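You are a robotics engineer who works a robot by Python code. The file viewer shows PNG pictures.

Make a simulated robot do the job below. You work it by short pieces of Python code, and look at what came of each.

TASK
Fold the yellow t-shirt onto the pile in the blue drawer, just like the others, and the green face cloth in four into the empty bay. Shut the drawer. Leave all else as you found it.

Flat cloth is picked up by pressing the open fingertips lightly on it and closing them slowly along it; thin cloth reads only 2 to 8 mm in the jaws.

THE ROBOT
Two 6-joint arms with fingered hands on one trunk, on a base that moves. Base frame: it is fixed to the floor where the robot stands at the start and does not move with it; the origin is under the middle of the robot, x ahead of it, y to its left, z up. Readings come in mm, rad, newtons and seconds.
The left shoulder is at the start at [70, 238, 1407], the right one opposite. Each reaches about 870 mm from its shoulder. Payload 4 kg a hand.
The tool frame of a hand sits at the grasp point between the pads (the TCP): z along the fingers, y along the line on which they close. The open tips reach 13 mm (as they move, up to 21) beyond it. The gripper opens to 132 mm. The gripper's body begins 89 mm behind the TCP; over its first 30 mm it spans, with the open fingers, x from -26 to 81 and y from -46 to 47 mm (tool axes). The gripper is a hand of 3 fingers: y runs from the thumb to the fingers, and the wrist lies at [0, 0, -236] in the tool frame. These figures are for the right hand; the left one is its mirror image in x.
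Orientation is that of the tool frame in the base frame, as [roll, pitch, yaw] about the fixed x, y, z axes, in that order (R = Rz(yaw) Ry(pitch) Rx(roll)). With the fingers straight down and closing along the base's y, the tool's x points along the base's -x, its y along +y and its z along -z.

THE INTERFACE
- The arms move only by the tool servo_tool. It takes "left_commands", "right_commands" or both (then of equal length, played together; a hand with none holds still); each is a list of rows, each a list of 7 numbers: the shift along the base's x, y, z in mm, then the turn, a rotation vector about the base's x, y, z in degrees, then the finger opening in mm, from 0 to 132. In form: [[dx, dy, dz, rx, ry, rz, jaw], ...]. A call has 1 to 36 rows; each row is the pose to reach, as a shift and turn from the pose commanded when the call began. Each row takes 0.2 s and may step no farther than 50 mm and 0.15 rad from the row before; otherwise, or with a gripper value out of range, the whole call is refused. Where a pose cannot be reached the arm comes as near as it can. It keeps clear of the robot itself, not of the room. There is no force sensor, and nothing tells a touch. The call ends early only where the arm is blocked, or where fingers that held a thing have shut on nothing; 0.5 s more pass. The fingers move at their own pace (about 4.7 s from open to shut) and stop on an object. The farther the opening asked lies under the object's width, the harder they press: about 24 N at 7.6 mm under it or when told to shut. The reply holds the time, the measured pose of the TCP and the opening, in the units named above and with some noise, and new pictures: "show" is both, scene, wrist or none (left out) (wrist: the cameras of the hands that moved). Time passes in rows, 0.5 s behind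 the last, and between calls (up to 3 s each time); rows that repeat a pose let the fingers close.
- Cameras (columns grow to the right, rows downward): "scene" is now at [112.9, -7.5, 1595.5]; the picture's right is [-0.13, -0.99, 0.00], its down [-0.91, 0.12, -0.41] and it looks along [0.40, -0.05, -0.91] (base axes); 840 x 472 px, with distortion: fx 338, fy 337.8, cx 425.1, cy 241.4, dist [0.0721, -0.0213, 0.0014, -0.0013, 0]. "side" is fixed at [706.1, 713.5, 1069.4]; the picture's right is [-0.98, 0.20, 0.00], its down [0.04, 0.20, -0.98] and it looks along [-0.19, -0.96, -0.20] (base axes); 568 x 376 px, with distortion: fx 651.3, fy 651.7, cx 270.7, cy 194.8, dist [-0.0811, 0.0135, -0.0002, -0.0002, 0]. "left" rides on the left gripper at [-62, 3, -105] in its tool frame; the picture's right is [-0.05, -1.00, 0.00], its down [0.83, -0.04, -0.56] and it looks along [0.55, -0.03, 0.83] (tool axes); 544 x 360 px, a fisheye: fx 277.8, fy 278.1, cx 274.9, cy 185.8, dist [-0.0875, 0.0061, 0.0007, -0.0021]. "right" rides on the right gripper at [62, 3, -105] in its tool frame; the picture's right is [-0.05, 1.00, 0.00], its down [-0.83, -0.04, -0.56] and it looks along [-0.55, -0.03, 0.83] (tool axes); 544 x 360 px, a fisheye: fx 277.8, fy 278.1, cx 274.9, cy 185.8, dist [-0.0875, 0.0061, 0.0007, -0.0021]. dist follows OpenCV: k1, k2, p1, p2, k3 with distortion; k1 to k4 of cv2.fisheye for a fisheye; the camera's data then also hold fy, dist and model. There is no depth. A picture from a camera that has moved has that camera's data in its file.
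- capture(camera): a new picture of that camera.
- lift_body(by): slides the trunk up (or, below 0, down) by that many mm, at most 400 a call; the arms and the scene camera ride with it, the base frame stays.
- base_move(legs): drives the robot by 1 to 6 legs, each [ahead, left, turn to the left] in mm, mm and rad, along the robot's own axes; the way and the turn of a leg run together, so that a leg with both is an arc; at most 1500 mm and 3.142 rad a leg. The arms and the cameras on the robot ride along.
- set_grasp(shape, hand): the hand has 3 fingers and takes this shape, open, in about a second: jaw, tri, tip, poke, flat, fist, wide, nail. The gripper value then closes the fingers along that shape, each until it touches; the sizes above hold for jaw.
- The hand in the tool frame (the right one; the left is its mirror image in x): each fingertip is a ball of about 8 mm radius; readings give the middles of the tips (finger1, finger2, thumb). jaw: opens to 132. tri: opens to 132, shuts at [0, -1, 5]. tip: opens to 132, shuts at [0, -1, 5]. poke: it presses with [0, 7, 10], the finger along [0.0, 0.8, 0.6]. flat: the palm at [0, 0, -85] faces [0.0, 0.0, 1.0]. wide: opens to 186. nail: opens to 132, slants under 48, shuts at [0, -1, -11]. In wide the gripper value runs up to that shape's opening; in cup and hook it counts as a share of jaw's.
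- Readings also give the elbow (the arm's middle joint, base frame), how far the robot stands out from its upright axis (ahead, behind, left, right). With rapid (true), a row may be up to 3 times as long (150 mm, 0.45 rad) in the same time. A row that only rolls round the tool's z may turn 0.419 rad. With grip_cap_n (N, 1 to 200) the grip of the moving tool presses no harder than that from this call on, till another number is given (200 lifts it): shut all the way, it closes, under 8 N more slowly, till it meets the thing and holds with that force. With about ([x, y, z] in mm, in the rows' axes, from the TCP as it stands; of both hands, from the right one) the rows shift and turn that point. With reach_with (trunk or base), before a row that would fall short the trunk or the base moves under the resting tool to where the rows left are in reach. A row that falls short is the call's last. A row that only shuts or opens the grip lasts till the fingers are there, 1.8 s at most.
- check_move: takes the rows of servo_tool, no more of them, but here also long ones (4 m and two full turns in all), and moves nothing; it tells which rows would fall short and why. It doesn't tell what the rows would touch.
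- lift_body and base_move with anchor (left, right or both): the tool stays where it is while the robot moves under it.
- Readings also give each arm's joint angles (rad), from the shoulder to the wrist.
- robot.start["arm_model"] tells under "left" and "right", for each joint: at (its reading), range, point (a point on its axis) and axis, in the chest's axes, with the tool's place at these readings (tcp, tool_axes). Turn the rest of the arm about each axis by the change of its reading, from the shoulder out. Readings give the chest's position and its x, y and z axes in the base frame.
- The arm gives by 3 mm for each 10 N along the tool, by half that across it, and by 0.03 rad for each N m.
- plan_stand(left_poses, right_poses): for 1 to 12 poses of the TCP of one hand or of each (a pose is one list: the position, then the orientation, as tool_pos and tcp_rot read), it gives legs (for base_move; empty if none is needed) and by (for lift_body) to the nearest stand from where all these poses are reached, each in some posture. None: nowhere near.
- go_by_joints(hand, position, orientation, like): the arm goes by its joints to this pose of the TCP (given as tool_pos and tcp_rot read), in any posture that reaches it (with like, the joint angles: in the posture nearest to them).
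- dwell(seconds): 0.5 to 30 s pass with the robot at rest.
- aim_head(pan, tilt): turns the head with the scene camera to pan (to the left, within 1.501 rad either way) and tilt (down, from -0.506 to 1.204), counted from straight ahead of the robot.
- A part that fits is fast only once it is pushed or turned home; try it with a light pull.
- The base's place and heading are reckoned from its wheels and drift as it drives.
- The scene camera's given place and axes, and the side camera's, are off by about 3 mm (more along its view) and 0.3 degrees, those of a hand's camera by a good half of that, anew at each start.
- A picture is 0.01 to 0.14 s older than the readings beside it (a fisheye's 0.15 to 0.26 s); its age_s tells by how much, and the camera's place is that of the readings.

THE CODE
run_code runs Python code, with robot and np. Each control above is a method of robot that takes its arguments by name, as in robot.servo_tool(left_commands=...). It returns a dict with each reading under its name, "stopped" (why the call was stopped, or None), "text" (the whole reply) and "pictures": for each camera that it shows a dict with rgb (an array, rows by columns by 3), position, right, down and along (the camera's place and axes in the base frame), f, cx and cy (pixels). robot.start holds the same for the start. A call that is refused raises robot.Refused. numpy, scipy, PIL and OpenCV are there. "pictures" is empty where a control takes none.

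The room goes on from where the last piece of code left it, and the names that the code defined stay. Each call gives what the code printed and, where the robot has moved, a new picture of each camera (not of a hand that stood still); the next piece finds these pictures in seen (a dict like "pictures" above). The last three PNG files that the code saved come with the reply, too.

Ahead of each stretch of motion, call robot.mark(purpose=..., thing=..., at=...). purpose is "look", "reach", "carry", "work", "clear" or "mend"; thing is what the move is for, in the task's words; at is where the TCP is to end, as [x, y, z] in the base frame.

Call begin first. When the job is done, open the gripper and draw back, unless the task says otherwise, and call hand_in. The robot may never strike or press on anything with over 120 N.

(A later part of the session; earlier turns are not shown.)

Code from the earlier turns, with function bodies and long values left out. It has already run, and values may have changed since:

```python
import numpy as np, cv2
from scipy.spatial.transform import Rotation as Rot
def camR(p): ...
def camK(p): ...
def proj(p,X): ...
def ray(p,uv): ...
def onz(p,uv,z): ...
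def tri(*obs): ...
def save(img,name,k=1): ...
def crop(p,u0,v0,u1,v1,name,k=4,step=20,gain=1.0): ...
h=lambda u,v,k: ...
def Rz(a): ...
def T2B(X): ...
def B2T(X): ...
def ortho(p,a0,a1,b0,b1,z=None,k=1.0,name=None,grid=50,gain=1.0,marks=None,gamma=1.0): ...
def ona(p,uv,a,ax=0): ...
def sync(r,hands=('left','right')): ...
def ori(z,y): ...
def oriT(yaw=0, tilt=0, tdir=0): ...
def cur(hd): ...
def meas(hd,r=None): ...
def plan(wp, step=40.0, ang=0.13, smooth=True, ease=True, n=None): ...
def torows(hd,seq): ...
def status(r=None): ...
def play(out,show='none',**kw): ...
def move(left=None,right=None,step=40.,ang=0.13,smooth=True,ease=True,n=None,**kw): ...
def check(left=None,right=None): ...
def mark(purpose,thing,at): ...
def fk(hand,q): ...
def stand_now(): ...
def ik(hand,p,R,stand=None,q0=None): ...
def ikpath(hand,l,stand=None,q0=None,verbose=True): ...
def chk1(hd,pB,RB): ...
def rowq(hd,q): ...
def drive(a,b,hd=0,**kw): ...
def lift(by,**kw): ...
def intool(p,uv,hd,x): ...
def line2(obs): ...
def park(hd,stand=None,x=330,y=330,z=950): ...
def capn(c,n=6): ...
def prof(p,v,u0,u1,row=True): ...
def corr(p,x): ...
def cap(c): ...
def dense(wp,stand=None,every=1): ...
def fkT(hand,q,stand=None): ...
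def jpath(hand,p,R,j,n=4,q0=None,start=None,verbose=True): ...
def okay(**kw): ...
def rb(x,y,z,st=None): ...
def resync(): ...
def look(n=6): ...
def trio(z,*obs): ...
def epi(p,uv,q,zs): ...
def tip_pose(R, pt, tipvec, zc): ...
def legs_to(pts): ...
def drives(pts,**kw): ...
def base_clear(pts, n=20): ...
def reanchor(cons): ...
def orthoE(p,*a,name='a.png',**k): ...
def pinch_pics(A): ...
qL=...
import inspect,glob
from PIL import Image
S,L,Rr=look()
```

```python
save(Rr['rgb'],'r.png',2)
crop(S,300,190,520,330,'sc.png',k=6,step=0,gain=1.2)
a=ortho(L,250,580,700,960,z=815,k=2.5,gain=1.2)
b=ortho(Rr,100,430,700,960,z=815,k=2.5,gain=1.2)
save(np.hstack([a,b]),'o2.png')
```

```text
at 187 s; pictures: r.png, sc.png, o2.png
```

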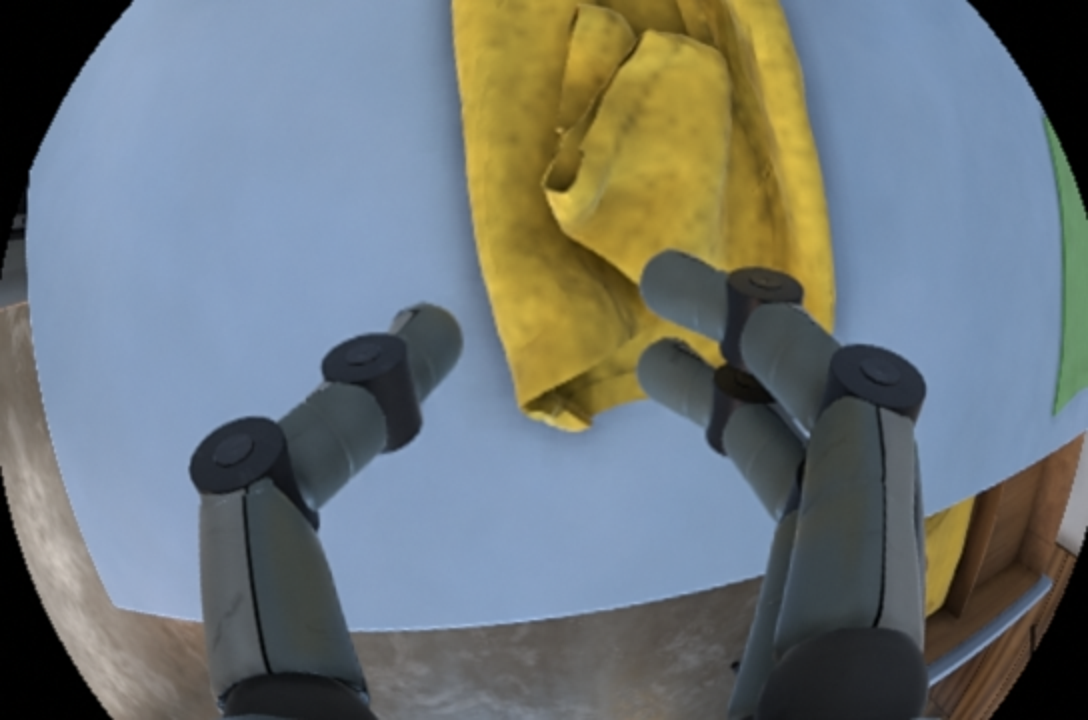

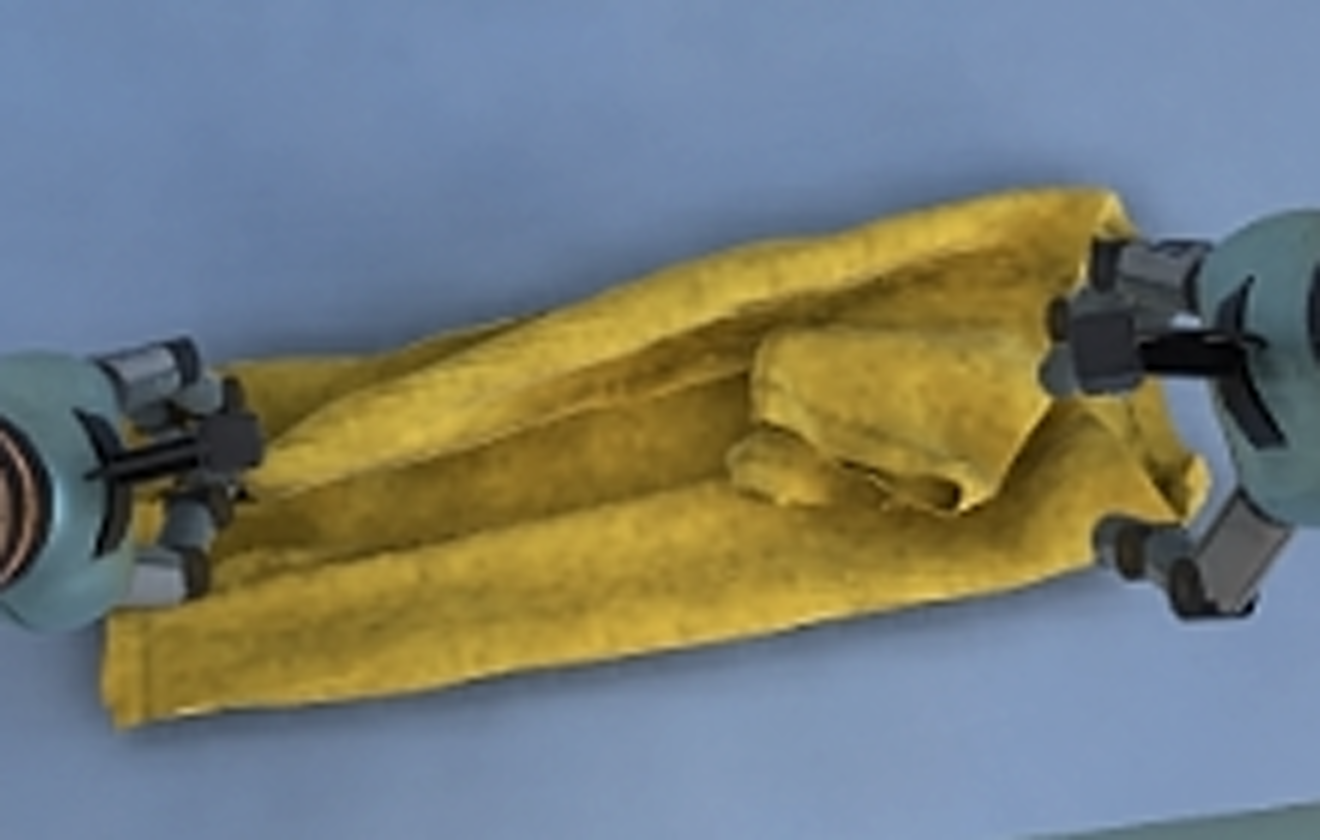

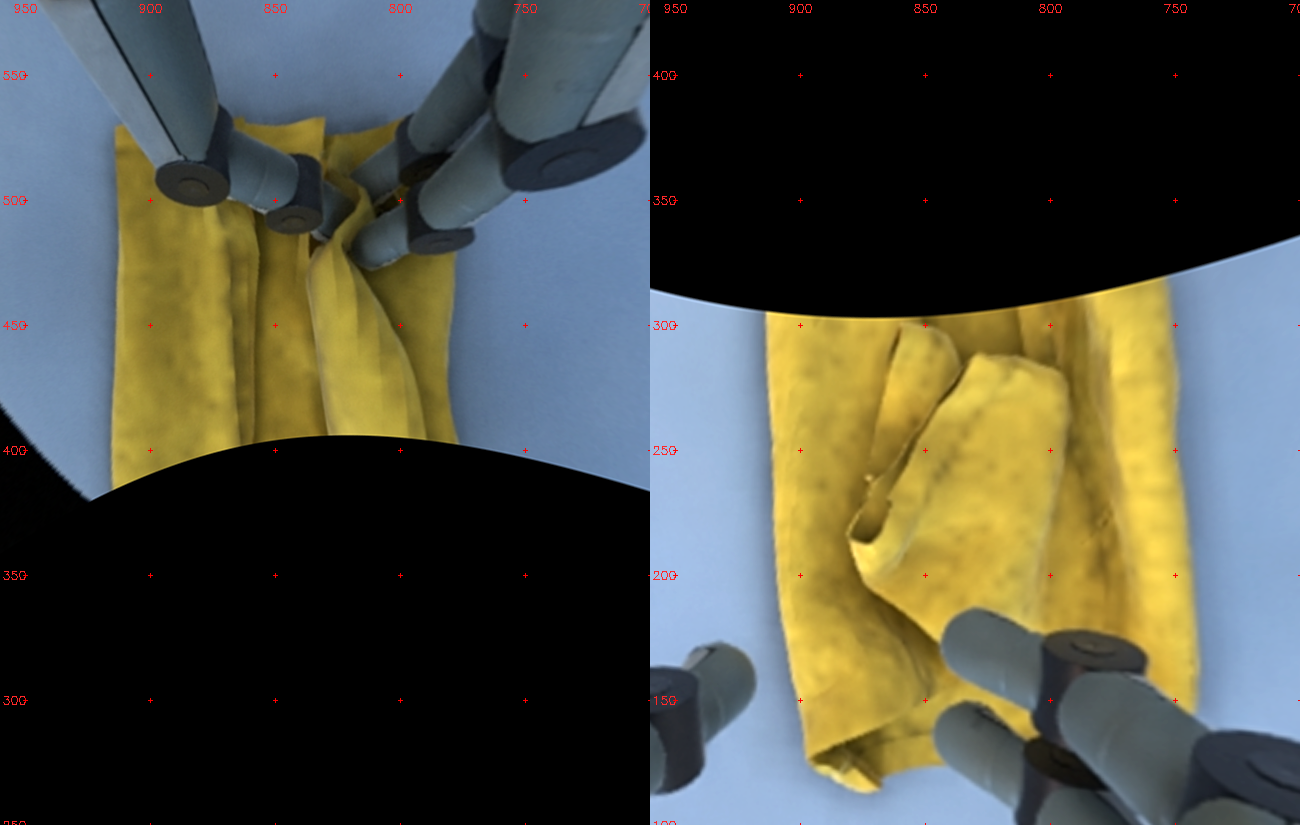

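```python
w=[((486,786,830),oriT(-90,17,-140),0)]
ikpath('left',w)
if okay(left=w):
    mark('work','yellow t-shirt',w[-1][0])
    move(left=w,step=14)
status()
S,L,Rr=look()
crop(S,300,190,520,330,'sc.png',k=6,step=0,gain=1.2)
a=ortho(L,250,580,700,960,z=815,k=2.5,gain=1.2)
b=ortho(Rr,100,430,700,960,z=815,k=2.5,gain=1.2)
save(np.hstack([a,b]),'o2.png')
ortho(S,40,620,600,1060,z=815,k=1.8,name='o1.png')
```

```text
l [486 786 830] q [-0.06 -0.08  1.74  0.15 -1.49 -0.  ] err 0.0 elbow [ 539. 1147. 1051.] wrist [ 539.  830. 1056.]
2 rows: every row is in reach
left [486.  786.1 830.1] cmd [486. 786. 830.] z [-0.23 -0.18 -0.96] y [ 0.02 -0.98  0.18] jaw 0.0 q [-0.068, -0.082, 0.0, 1.752, 0.147, -1.497, -0.007] elbow [ 538. 1148. 1051.]
right [172.  895.  914.5] cmd [172. 895. 915.] z [ 0.34 -0.16 -0.93] y [-0.02 -0.99  0.16] jaw 39.0 q [-0.356, -0.023, 0.0, 2.255, 0.332, -1.726, 0.061] elbow [  97. 1242. 1061.]
t 188.3 robot [ 328. 1228.] -90.4 chest z 1371.4 stopped None
at 188 s; pictures: scene, left, side, sc.png, o2.png, o1.png
```

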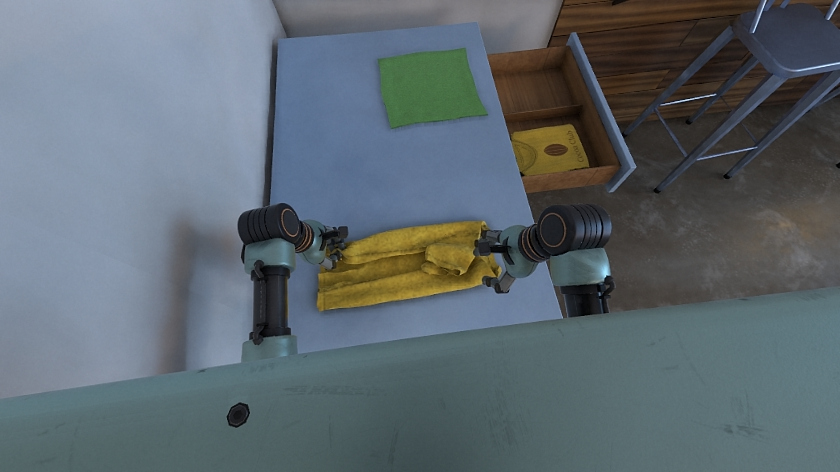

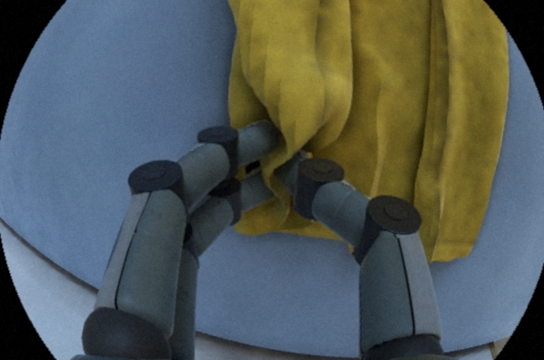

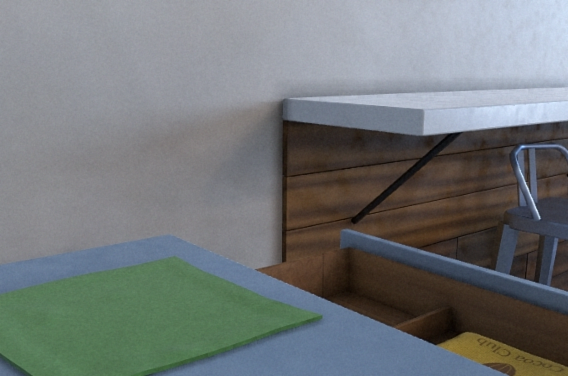

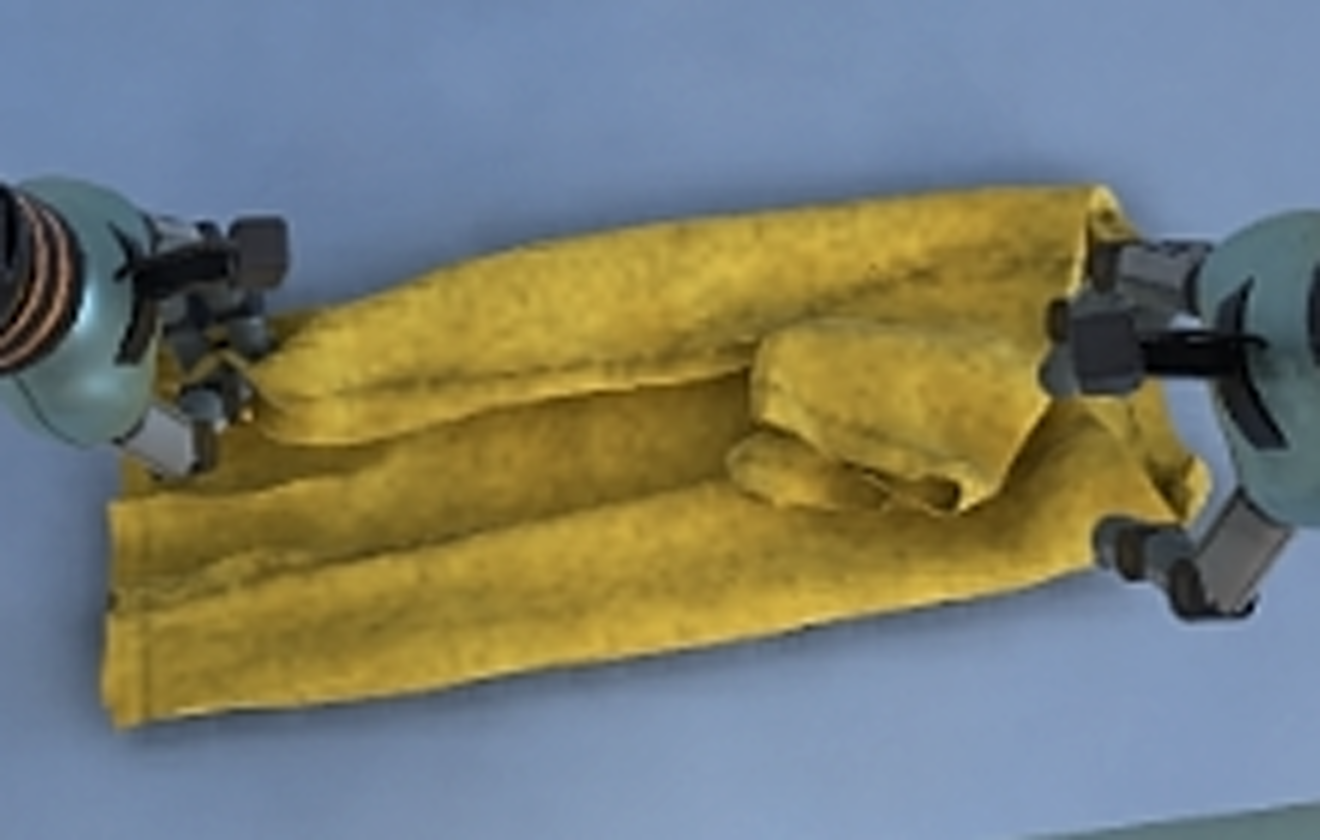

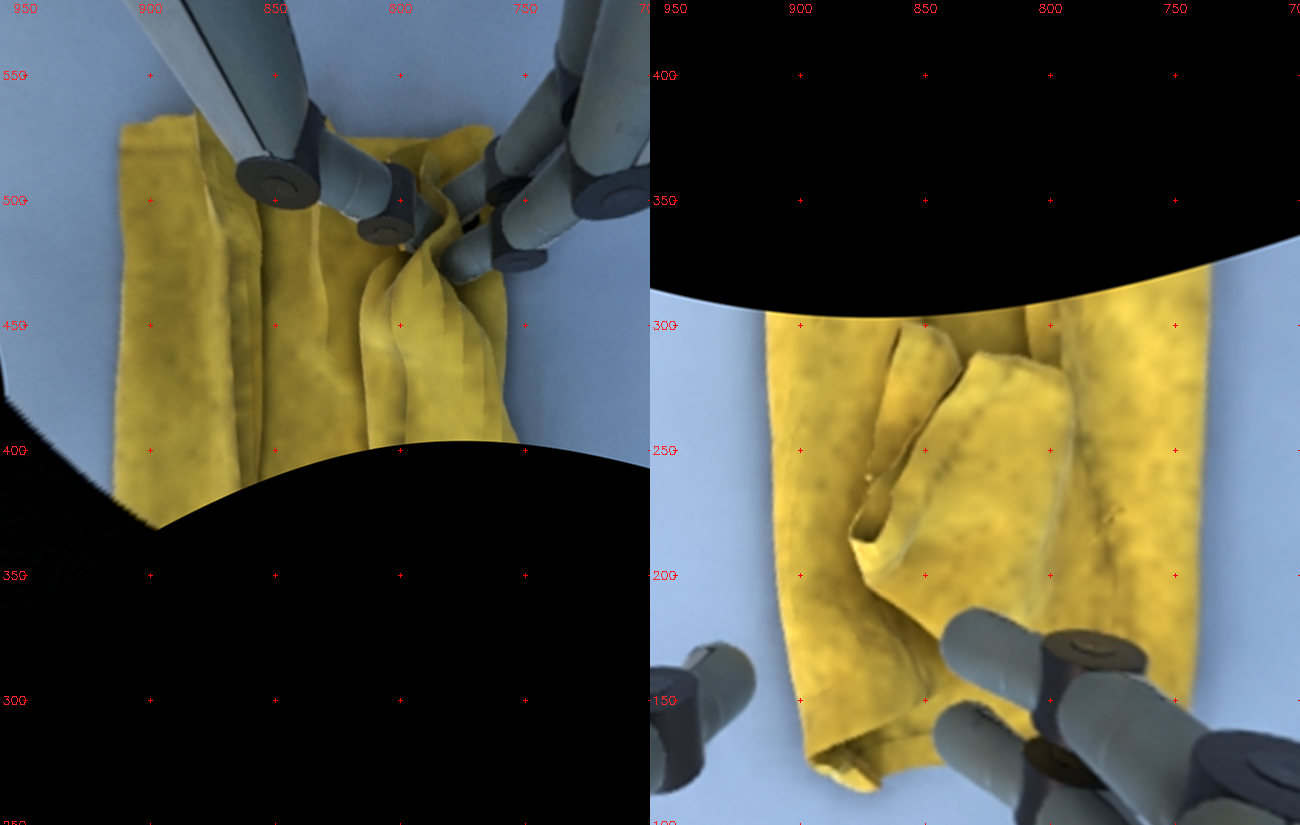

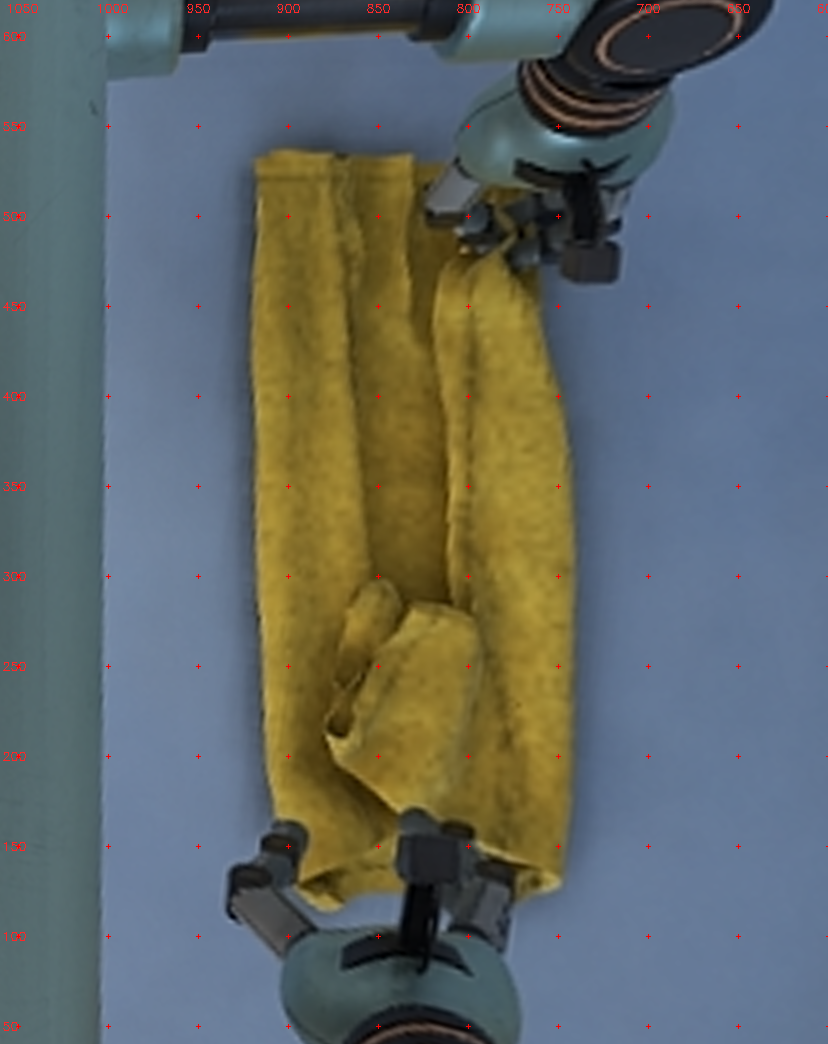

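```python
w1=[((487,774,824),oriT(-90,16,-145),0)]
w2=[((487,797,829),oriT(-90,19,-138),26),((484,812,865),oriT(-90,21,-135),30),((480,812,925),oriT(-90,22,-140),36)]
ikpath('left',w1+w2)
if okay(left=w1+w2):
    mark('work','yellow t-shirt',w1[-1][0])
    move(left=w1,step=10)
    mark('clear','yellow t-shirt',w2[-1][0])
    move(left=[(None,None,26)],n=1)
    move(left=w2,step=[12,25,35])
status()
S,L,Rr=look()
crop(S,300,190,520,330,'sc.png',k=6,step=0,gain=1.2)
save(L['rgb'],'l.png',2)
ortho(S,40,620,600,1060,z=815,k=1.8,name='o1.png')
```

```text
l [487 774 824] q [-0.01 -0.07  1.67  0.16 -1.5   0.  ] err 0.0 elbow [ 543. 1128. 1052.] wrist [ 540.  811. 1051.]
l [487 797 829] q [-0.12 -0.06  1.79  0.18 -1.45 -0.01] err 0.0 elbow [ 544. 1165. 1051.] wrist [ 544.  848. 1053.]
l [484 812 865] q [-0.19 -0.08  1.96  0.18 -1.51 -0.  ] err 0.0 elbow [ 539. 1187. 1053.] wrist [ 544.  872. 1086.]
l [480 812 925] q [-0.14 -0.08  2.1   0.22 -1.71  0.05] err 0.0 elbow [ 540. 1172. 1051.] wrist [ 548.  869. 1144.]
5 rows: every row is in reach
left [479.6 811.8 925.1] cmd [480. 812. 925.] z [-0.29 -0.24 -0.93] y [ 0.04 -0.97  0.24] jaw 34.6 q [-0.147, -0.084, 0.0, 2.114, 0.216, -1.712, 0.042] elbow [ 538. 1173. 1051.]
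right [171.8 895.1 914.4] cmd [172. 895. 915.] z [ 0.34 -0.16 -0.93] y [-0.02 -0.99  0.16] jaw 39.0 q [-0.356, -0.023, 0.0, 2.255, 0.332, -1.726, 0.061] elbow [  97. 1242. 1061.]
t 191.9 robot [ 328. 1228.] -90.4 chest z 1371.4 stopped None
at 192 s; pictures: scene, left, side, sc.png, l.png, o1.png
```

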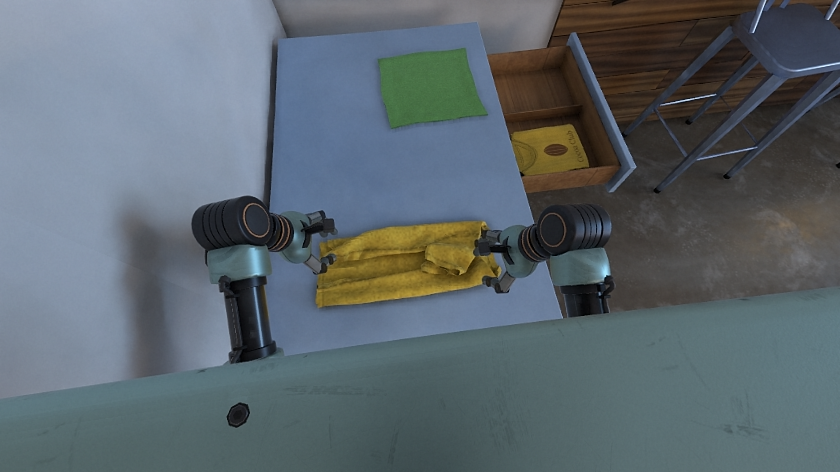

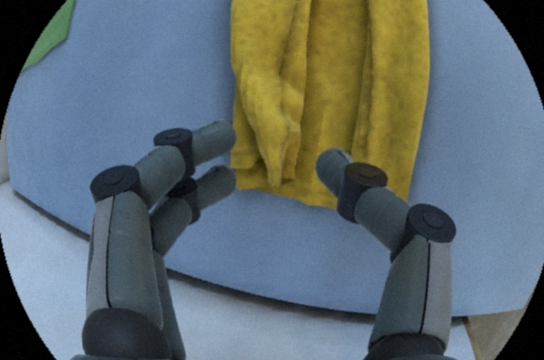

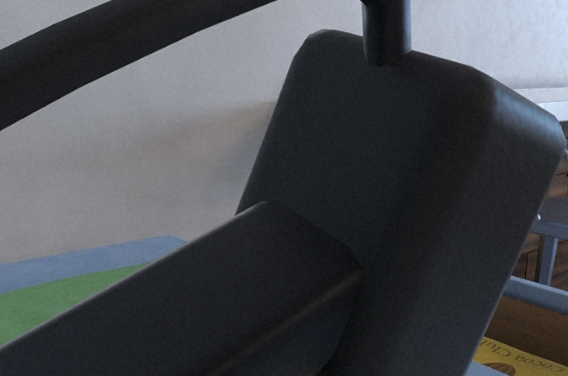

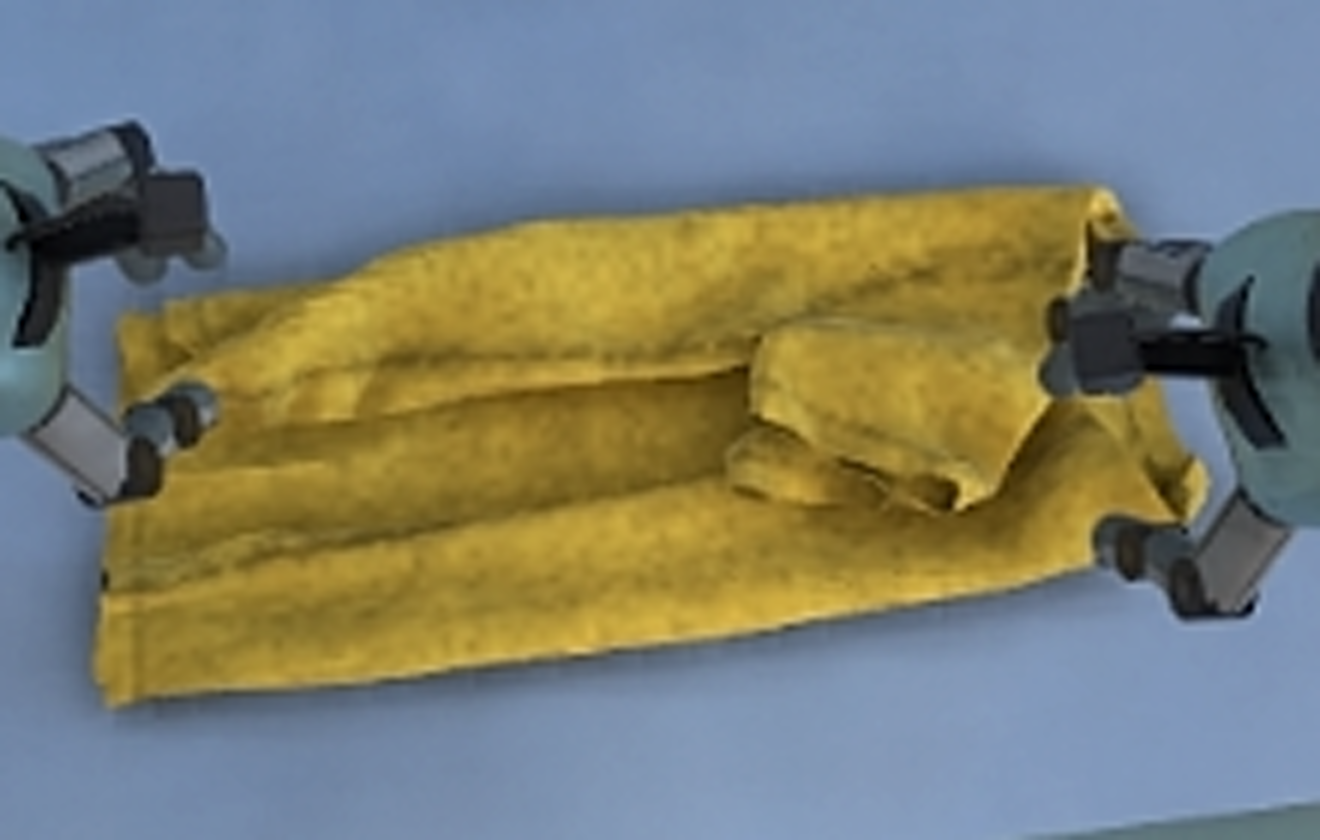

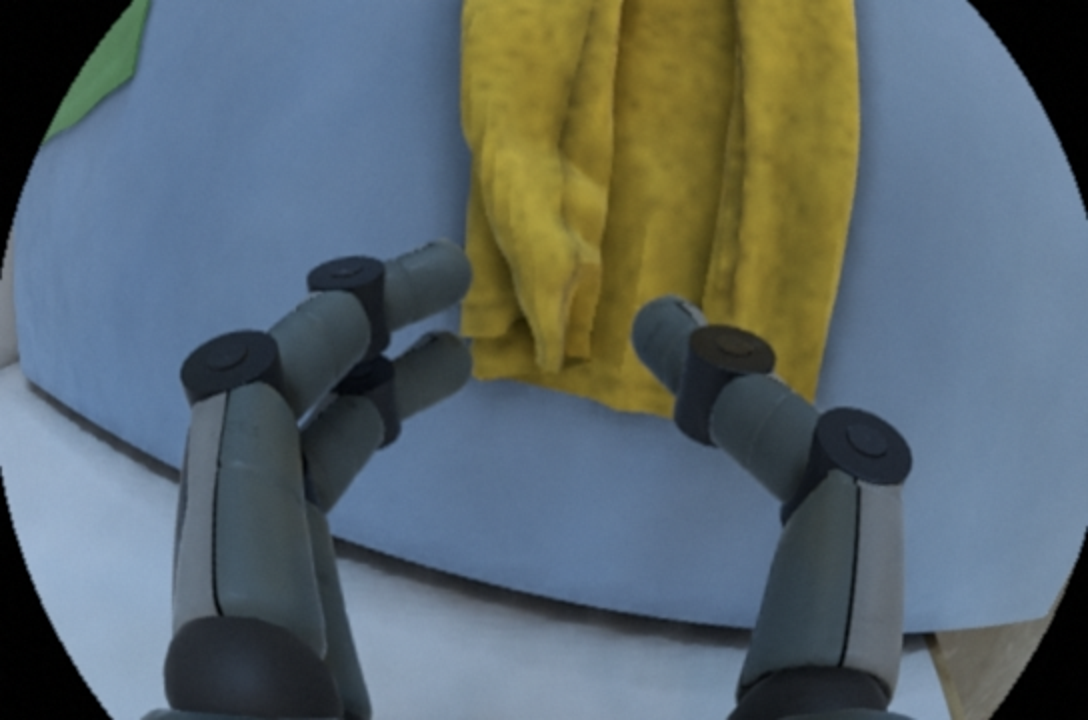

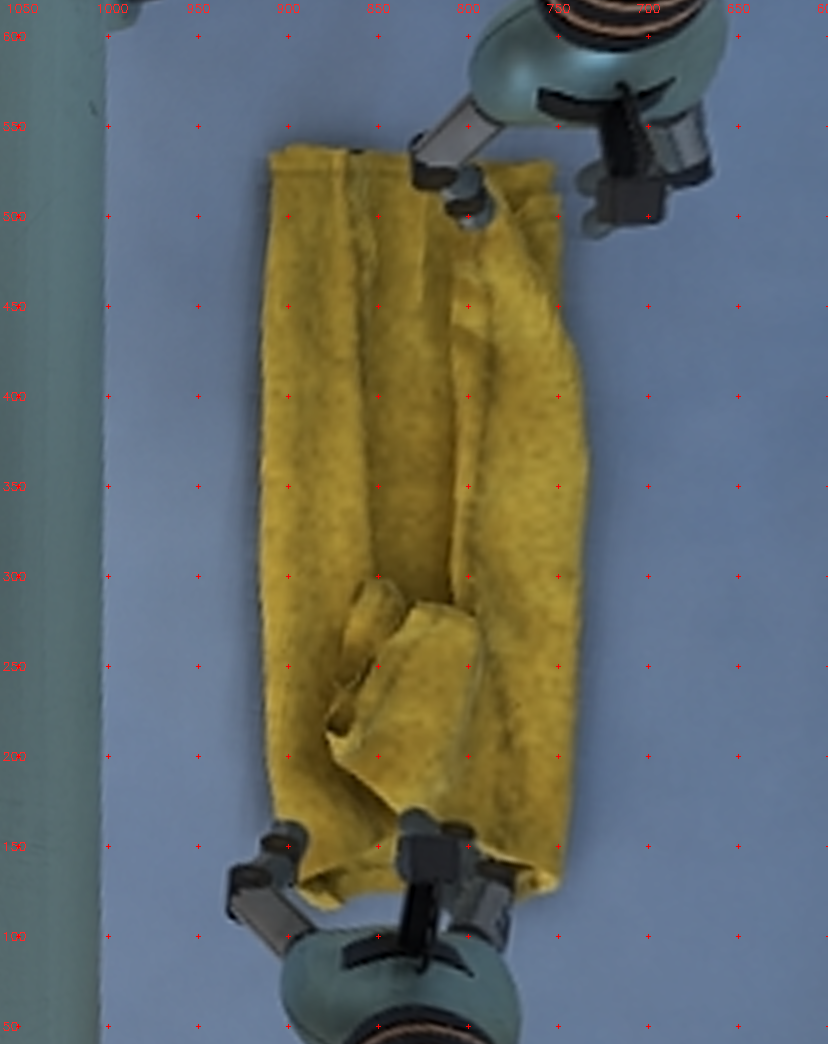

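```python
def oriRP(yaw,roll,pitch):
    # fingers lean by pitch toward +a and by roll toward +b (deg); closing line stays in the a-z plane for yaw 0
    R=oriT(yaw); 
    return Rot.from_euler('x',roll,degrees=True).as_matrix()@Rot.from_euler('y',-pitch,degrees=True).as_matrix()@R
print(oriRP(0,15,10)[:,2],oriRP(0,15,10)[:,1])
def mintilt(hand,p,pitch,stand,yaw=0,lim=-0.155):
    s=-1 if hand=='left' else 1
    for t in range(0,46,2):
        q,e,pts=ik(hand,p,oriRP(yaw,s*t,pitch),stand,q0=[.2,-.05,0,1.4,.1,-1.4,0])
        if e<1 and q[1]>lim: return t,q[[0,1,3,4,5,6]].round(2).tolist(),pts[3].round().tolist()
    return None
for ra in (-60,-100,-140):
  for cz in (1371,1430,1490):
    print('stand',ra,cz)
    for p,pit in (((520,886,815),0),((330,886,960),5),((140,886,835),10),((140,886,815),0)):
        print('   ',p,mintilt('left',p,pit,(ra,826,0,cz)))
```

```text
[ 0.17364818  0.254887   -0.95125124] [ 0.98480775 -0.04494346  0.16773126]
stand -60 1371
    (520, 886, 815) (22, [0.65, -0.15, 0.67, 0.27, -1.3, 0.02], [224.0, 1015.0, 1139.0])
    (330, 886, 960) (40, [-0.1, -0.13, 2.05, 0.59, -1.81, 0.2], [5.0, 1022.0, 1052.0])
    (140, 886, 835) (40, [-0.79, -0.15, 2.09, 0.64, -1.24, -0.24], [-196.0, 1017.0, 1126.0])
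    (140, 886, 815) (38, [-0.65, -0.15, 2.0, 0.55, -1.43, -0.19], [-161.0, 1016.0, 1101.0])
stand -60 1430
    (520, 886, 815) None
    (330, 886, 960) (38, [-0.13, -0.13, 1.91, 0.53, -1.67, 0.09], [-6.0, 1021.0, 1112.0])
    (140, 886, 835) (38, [-0.72, -0.14, 1.88, 0.64, -1.11, -0.31], [-179.0, 1020.0, 1171.0])
    (140, 886, 815) (36, [-0.58, -0.14, 1.78, 0.54, -1.29, -0.25], [-143.0, 1020.0, 1149.0])
stand -60 1490
    (520, 886, 815) None
    (330, 886, 960) (36, [-0.14, -0.13, 1.74, 0.5, -1.52, -0.0], [-7.0, 1022.0, 1172.0])
    (140, 886, 835) (34, [-0.63, -0.15, 1.66, 0.6, -0.97, -0.37], [-156.0, 1017.0, 1217.0])
    (140, 886, 815) (32, [-0.5, -0.15, 1.55, 0.48, -1.13, -0.29], [-119.0, 1017.0, 1198.0])
stand -100 1371
    (520, 886, 815) None
    (330, 886, 960) (38, [0.03, -0.14, 1.93, 0.54, -1.82, 0.2], [6.0, 1020.0, 1055.0])
    (140, 886, 835) (40, [-0.66, -0.14, 2.04, 0.62, -1.29, -0.18], [-205.0, 1020.0, 1103.0])
    (140, 886, 815) (38, [-0.53, -0.14, 1.93, 0.55, -1.47, -0.14], [-166.0, 1020.0, 1082.0])
stand -100 1430
    (520, 886, 815) None
    (330, 886, 960) (36, [-0.01, -0.14, 1.79, 0.49, -1.67, 0.1], [-5.0, 1019.0, 1113.0])
    (140, 886, 835) (38, [-0.6, -0.13, 1.83, 0.62, -1.16, -0.26], [-189.0, 1023.0, 1152.0])
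    (140, 886, 815) (34, [-0.48, -0.15, 1.74, 0.47, -1.33, -0.2], [-151.0, 1015.0, 1135.0])
stand -100 1490
    (520, 886, 815) None
    (330, 886, 960) (34, [-0.01, -0.14, 1.62, 0.45, -1.52, 0.02], [-7.0, 1020.0, 1173.0])
    (140, 886, 835) (34, [-0.53, -0.14, 1.61, 0.57, -1.01, -0.32], [-167.0, 1019.0, 1201.0])
    (140, 886, 815) (32, [-0.39, -0.14, 1.49, 0.47, -1.17, -0.26], [-127.0, 1019.0, 1186.0])
stand -140 1371
    (520, 886, 815) None
    (330, 886, 960) (36, [0.15, -0.14, 1.79, 0.5, -1.8, 0.2], [5.0, 1019.0, 1063.0])
    (140, 886, 835) (40, [-0.54, -0.13, 1.98, 0.61, -1.33, -0.12], [-210.0, 1023.0, 1083.0])
    (140, 886, 815) (36, [-0.41, -0.15, 1.87, 0.49, -1.51, -0.1], [-171.0, 1015.0, 1069.0])
stand -140 1430
    (520, 886, 815) None
    (330, 886, 960) (34, [0.12, -0.14, 1.66, 0.45, -1.66, 0.11], [-5.0, 1018.0, 1119.0])
    (140, 886, 835) (36, [-0.49, -0.15, 1.79, 0.54, -1.2, -0.2], [-197.0, 1017.0, 1137.0])
    (140, 886, 815) (34, [-0.36, -0.14, 1.66, 0.47, -1.36, -0.16], [-156.0, 1018.0, 1123.0])
stand -140 1490
    (520, 886, 815) None
    (330, 886, 960) (32, [0.11, -0.14, 1.49, 0.42, -1.51, 0.03], [-7.0, 1019.0, 1179.0])
    (140, 886, 835) (34, [-0.42, -0.13, 1.55, 0.56, -1.04, -0.27], [-175.0, 1021.0, 1188.0])
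    (140, 886, 815) (30, [-0.29, -0.15, 1.43, 0.41, -1.19, -0.21], [-134.0, 1016.0, 1178.0])
at 192 s; pictures: none, as the robot has not moved
```

```python
for pts in ([(322,1560,-90),(-360,1250,0),(-330,850,0)],[(325,1540,-90),(-100,1560,-50),(-360,1200,0),(-320,850,0)],[(322,1590,-90),(-420,1250,0),(-330,850,0)],[(325,1520,-90),(-340,1330,0),(-330,850,0)]):
    print(pts,base_clear(pts),np.round(legs_to(pts),2).tolist())
```

```text
[(322, 1560, -90), (-360, 1250, 0), (-330, 850, 0)] [50, 53, 83] [[-332.23, -7.08, 0.01], [-292.17, -779.11, 1.57], [30.0, -400.0, 0.0]]
[(325, 1540, -90), (-100, 1560, -50), (-360, 1200, 0), (-320, 850, 0)] [52, 72, 81, 75] [[-312.24, -4.01, 0.01], [-167.53, -400.62, 0.7], [-86.21, -450.3, 0.87], [40.0, -350.0, 0.0]]
[(322, 1590, -90), (-420, 1250, 0), (-330, 850, 0)] [50, 96, 92] [[-362.23, -7.19, 0.01], [-315.73, -849.8, 1.57], [90.0, -400.0, 0.0]]
[(325, 1520, -90), (-340, 1330, 0), (-330, 850, 0)] [51, 39, 79] [[-292.24, -3.93, 0.01], [-373.06, -671.52, 1.57], [10.0, -480.0, 0.0]]
at 192 s; pictures: none, as the robot has not moved
```

```python
mark('reach','yellow t-shirt',(150,850,920))
r=drives([(325,1540,-90),(-100,1560,-50),(-360,1200,0),(-320,850,0)])
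resync()
S,L,Rr=look()
ortho(S,-100,720,-50,1300,z=801,k=0.9,name='o1.png')
```

```text
[[-312.24, -4.01, 0.01], [-167.53, -400.62, 0.7], [-86.21, -450.3, 0.87], [40.0, -350.0, 0.0]]
left [ 87.9 994.6 925.5] cmd [ 87.9 994.6 925.5] z [ 0.24 -0.28 -0.93] y [0.97 0.03 0.24] jaw 34.6 q [-0.147, -0.079, 0.0, 2.112, 0.22, -1.714, 0.044] elbow [-273. 1058. 1051.]
right [  3.9 686.5 914. ] cmd [  3.9 686.5 914. ] z [ 0.16  0.34 -0.93] y [ 0.99 -0.03  0.16] jaw 39.0 q [-0.356, -0.028, 0.0, 2.257, 0.328, -1.728, 0.058] elbow [-343.  617. 1061.]
t 200.3 robot [-328.  847.] -0.5 chest z 1371.4 stopped None
resync left [ 0.7 -0.   0.2] 0.06
resync right [-0.3 -0.3 -0.2] 0.08
at 200 s; pictures: scene, right, left, side, o1.png
```

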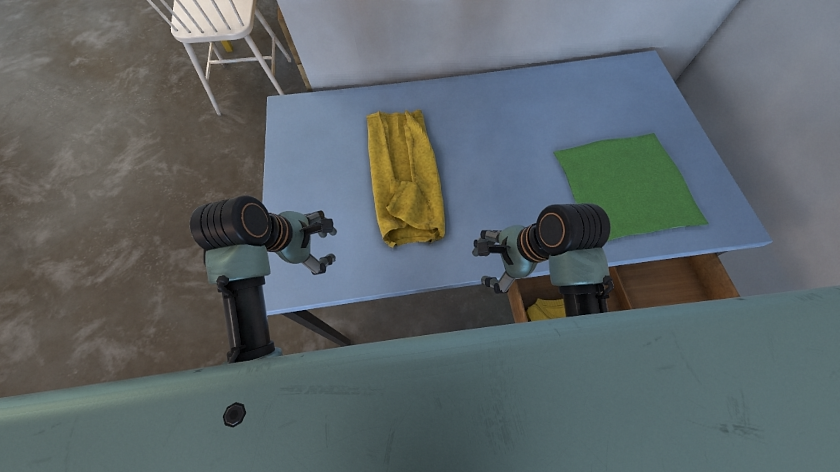

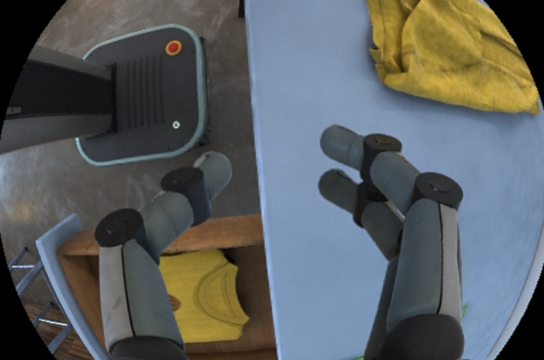

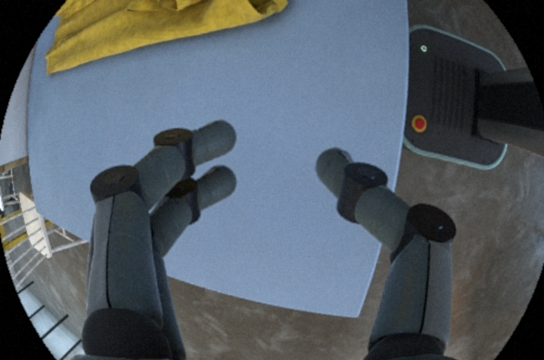

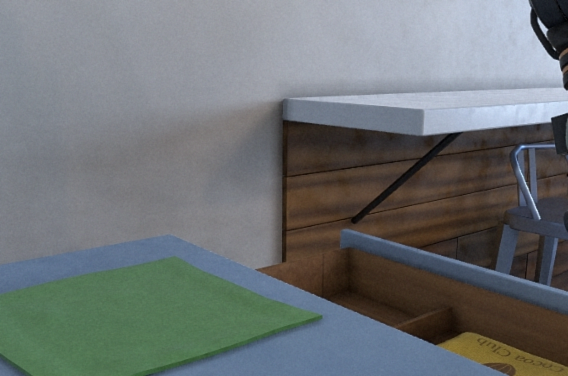

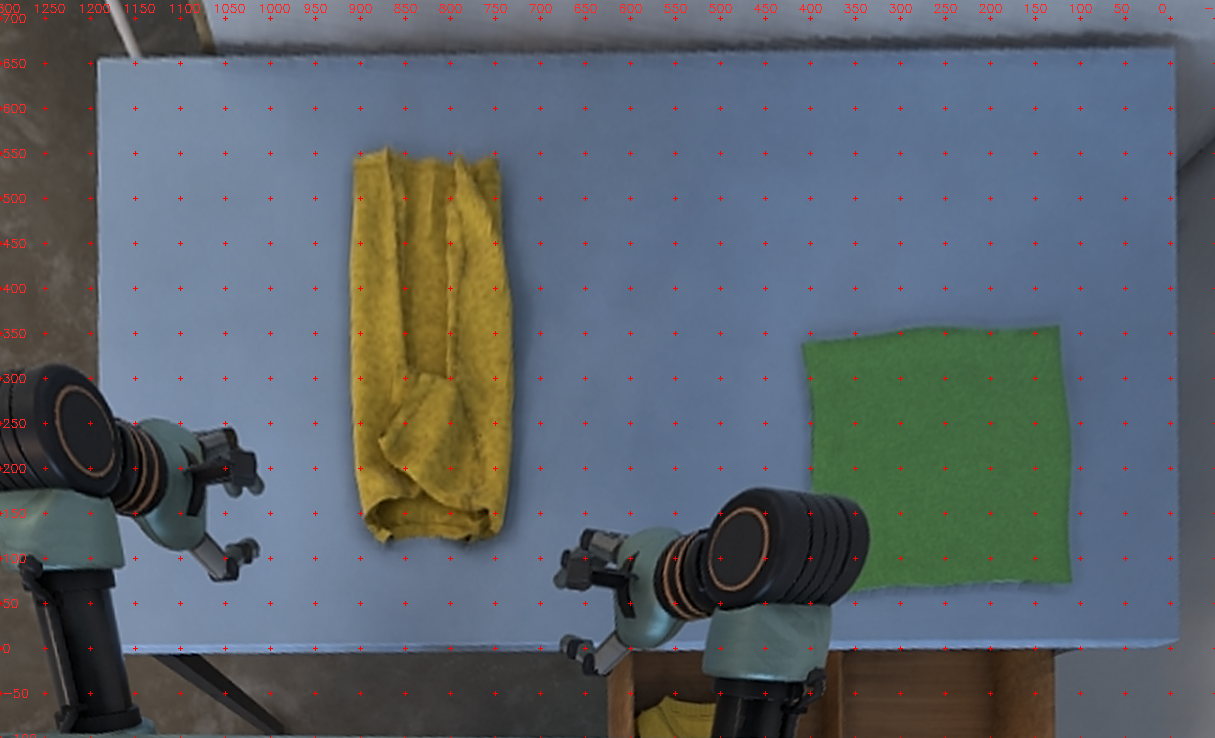

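```python
reanchor([(4,1150,4,None),(7,750,4,None),(11,0,4,None),(656,1190,657,None),(667,0,657,None),(640,1192,None,1204),(350,1190,None,1204),(640,-6,None,4),(50,-9,None,4)])
status()
a=ortho(S,80,580,680,980,z=812,k=2.2,gain=1.15)
save(a,'o1.png')
save(Rr['rgb'],'r.png',2)
crop(S,340,95,480,265,'sc.png',k=6,step=0,gain=1.2)
```

```text
shift [ 13.8 -10.4] deg 0.41 res [-0.   0.1 -1.2 -0.7  1.8 -1.3 -1.3  0.7  1.9]
left [  86.8 1009.2  925.5] cmd [  87.5 1008.8  925.7] z [ 0.24 -0.29 -0.93] y [0.97 0.03 0.24] jaw 34.6 q [-0.147, -0.079, 0.0, 2.112, 0.22, -1.714, 0.044] elbow [-274. 1075. 1051.]
right [6.000e-01 7.017e+02 9.140e+02] cmd [2.000e-01 7.015e+02 9.138e+02] z [ 0.16  0.34 -0.93] y [ 0.99 -0.03  0.16] jaw 39.0 q [-0.356, -0.028, 0.0, 2.257, 0.328, -1.728, 0.058] elbow [-347.  635. 1061.]
t 200.3 robot [-331.  865.] -0.9 chest z 1371.4 stopped None
at 200 s; pictures: o1.png, r.png, sc.png
```

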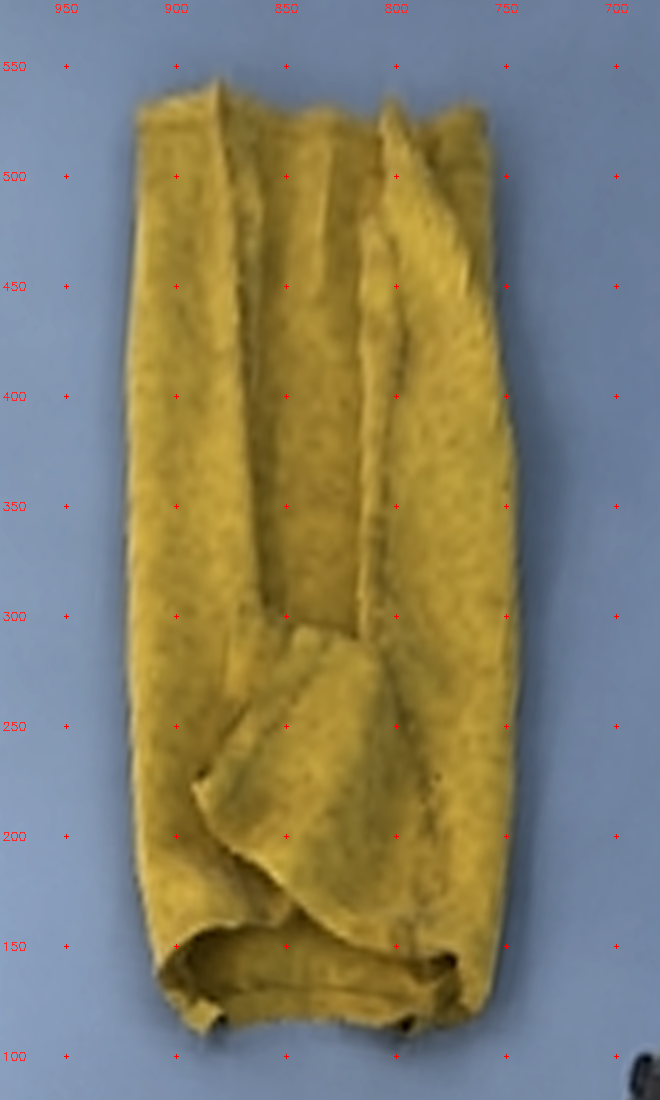

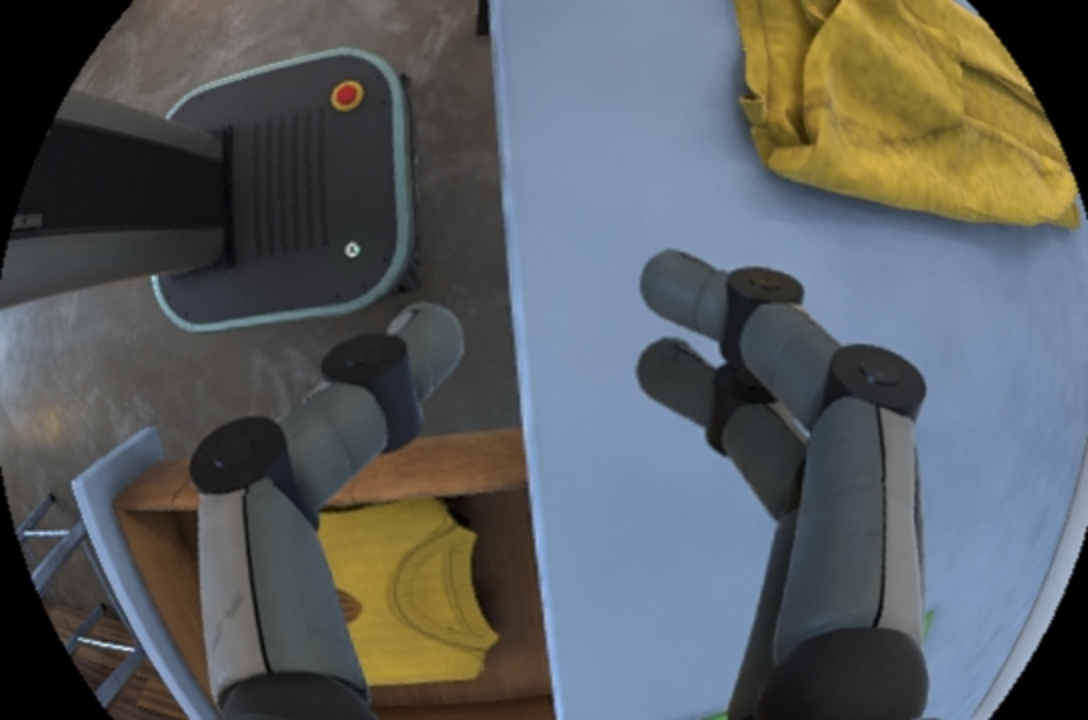

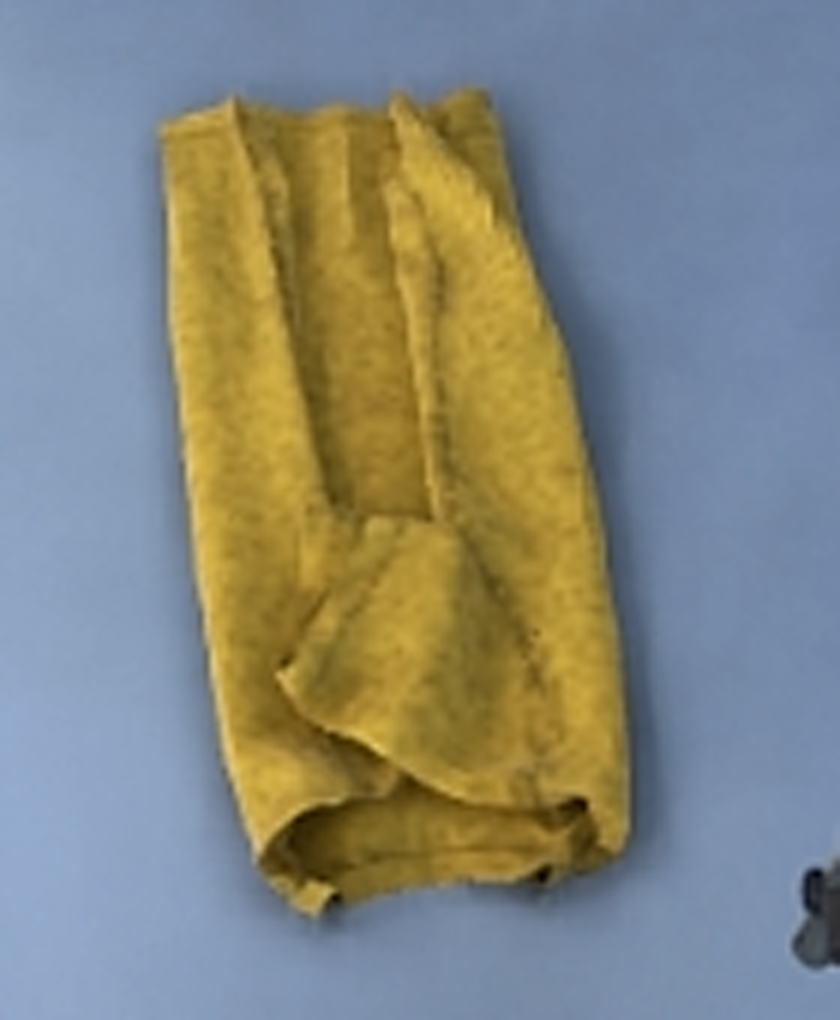

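```python
def virt(l,stand):
    a,b,hd,z=stand; a0,b0,h0,z0=stand_now(); Q=Rz(np.radians(h0-hd))
    return [(Q@(np.array(p,float)-[a,b,z])+[a0,b0,z0],Q@R,j) for p,R,j in l]
st=(-60,838,0,1371)
for roll in (8,12,16,20):
  for pit in (0,):
    wl=[((440,915,900),oriRP(0,-28,5),40),((518,897,815),oriRP(0,-roll,pit),40)]
    wr=[((440,760,900),oriRP(0,28,5),40),((518,779,815),oriRP(0,roll,pit),40)]
    print(roll,pit); ikpath('left',wl[-1:],st)
    okay(left=virt(wl,st),right=virt(wr,st))
```

```text
8 0
l [518 897 815] q [ 0.67 -0.25  0.65 -0.06 -1.32  0.17] err 0.0 elbow [ 224.  996. 1148.] wrist [ 518.  930. 1049.]
9 rows: left hand would fall short: row 6, 7, 8, 9 (row 6: the arm would meet the robot's body; short by 15.0 mm and 0.035 rad; another posture of the arm reaches the last pose; with reach_with the robot looks for a place from which the rows are in reach) | right hand would fall short: row 6, 7, 8, 9 (row 6: the arm would meet the robot's body; short by 12.0 mm and 0.017 rad; another posture of the arm reaches the last pose; with reach_with the robot looks for a place from which the rows are in reach)
12 0
l [518 897 815] q [ 0.66 -0.22  0.68  0.03 -1.32  0.13] err 0.0 elbow [ 222. 1005. 1143.] wrist [ 518.  946. 1046.]
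9 rows: left hand would fall short: row 6, 7, 8, 9 (row 6: the arm would meet the robot's body; short by 13.0 mm and 0.017 rad; another posture of the arm reaches the last pose; with reach_with the robot looks for a place from which the rows are in reach) | right hand would fall short: row 6, 7, 8, 9 (row 6: the arm would meet the robot's body; short by 7.0 mm and 0.017 rad; another posture of the arm reaches the last pose; with reach_with the robot looks for a place from which the rows are in reach)
16 0
l [518 897 815] q [ 0.65 -0.2   0.69  0.13 -1.32  0.09] err 0.0 elbow [ 221. 1013. 1139.] wrist [ 518.  962. 1042.]
9 rows: left hand would fall short: row 6, 7, 8, 9 (row 6: the arm would meet the robot's body; short by 7.0 mm and 0.017 rad; another posture of the arm reaches the last pose; with reach_with the robot looks for a place from which the rows are in reach) | right hand would fall short: row 7, 8, 9 (row 7: the arm would meet the robot's body; short by 32.0 mm and 0.07 rad; another posture of the arm reaches the last pose; with reach_with the robot looks for a place from which the rows are in reach)
20 0
l [518 897 815] q [ 0.64 -0.17  0.69  0.22 -1.31  0.05] err 0.0 elbow [ 220. 1022. 1137.] wrist [ 518.  978. 1037.]
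9 rows: left hand would fall short: row 7, 8 (row 7: the arm would meet the robot's body; short by 28.0 mm and 0.035 rad; another posture of the arm reaches the last pose; with reach_with the robot looks for a place from which the rows are in reach)
at 200 s; pictures: scene, side
```

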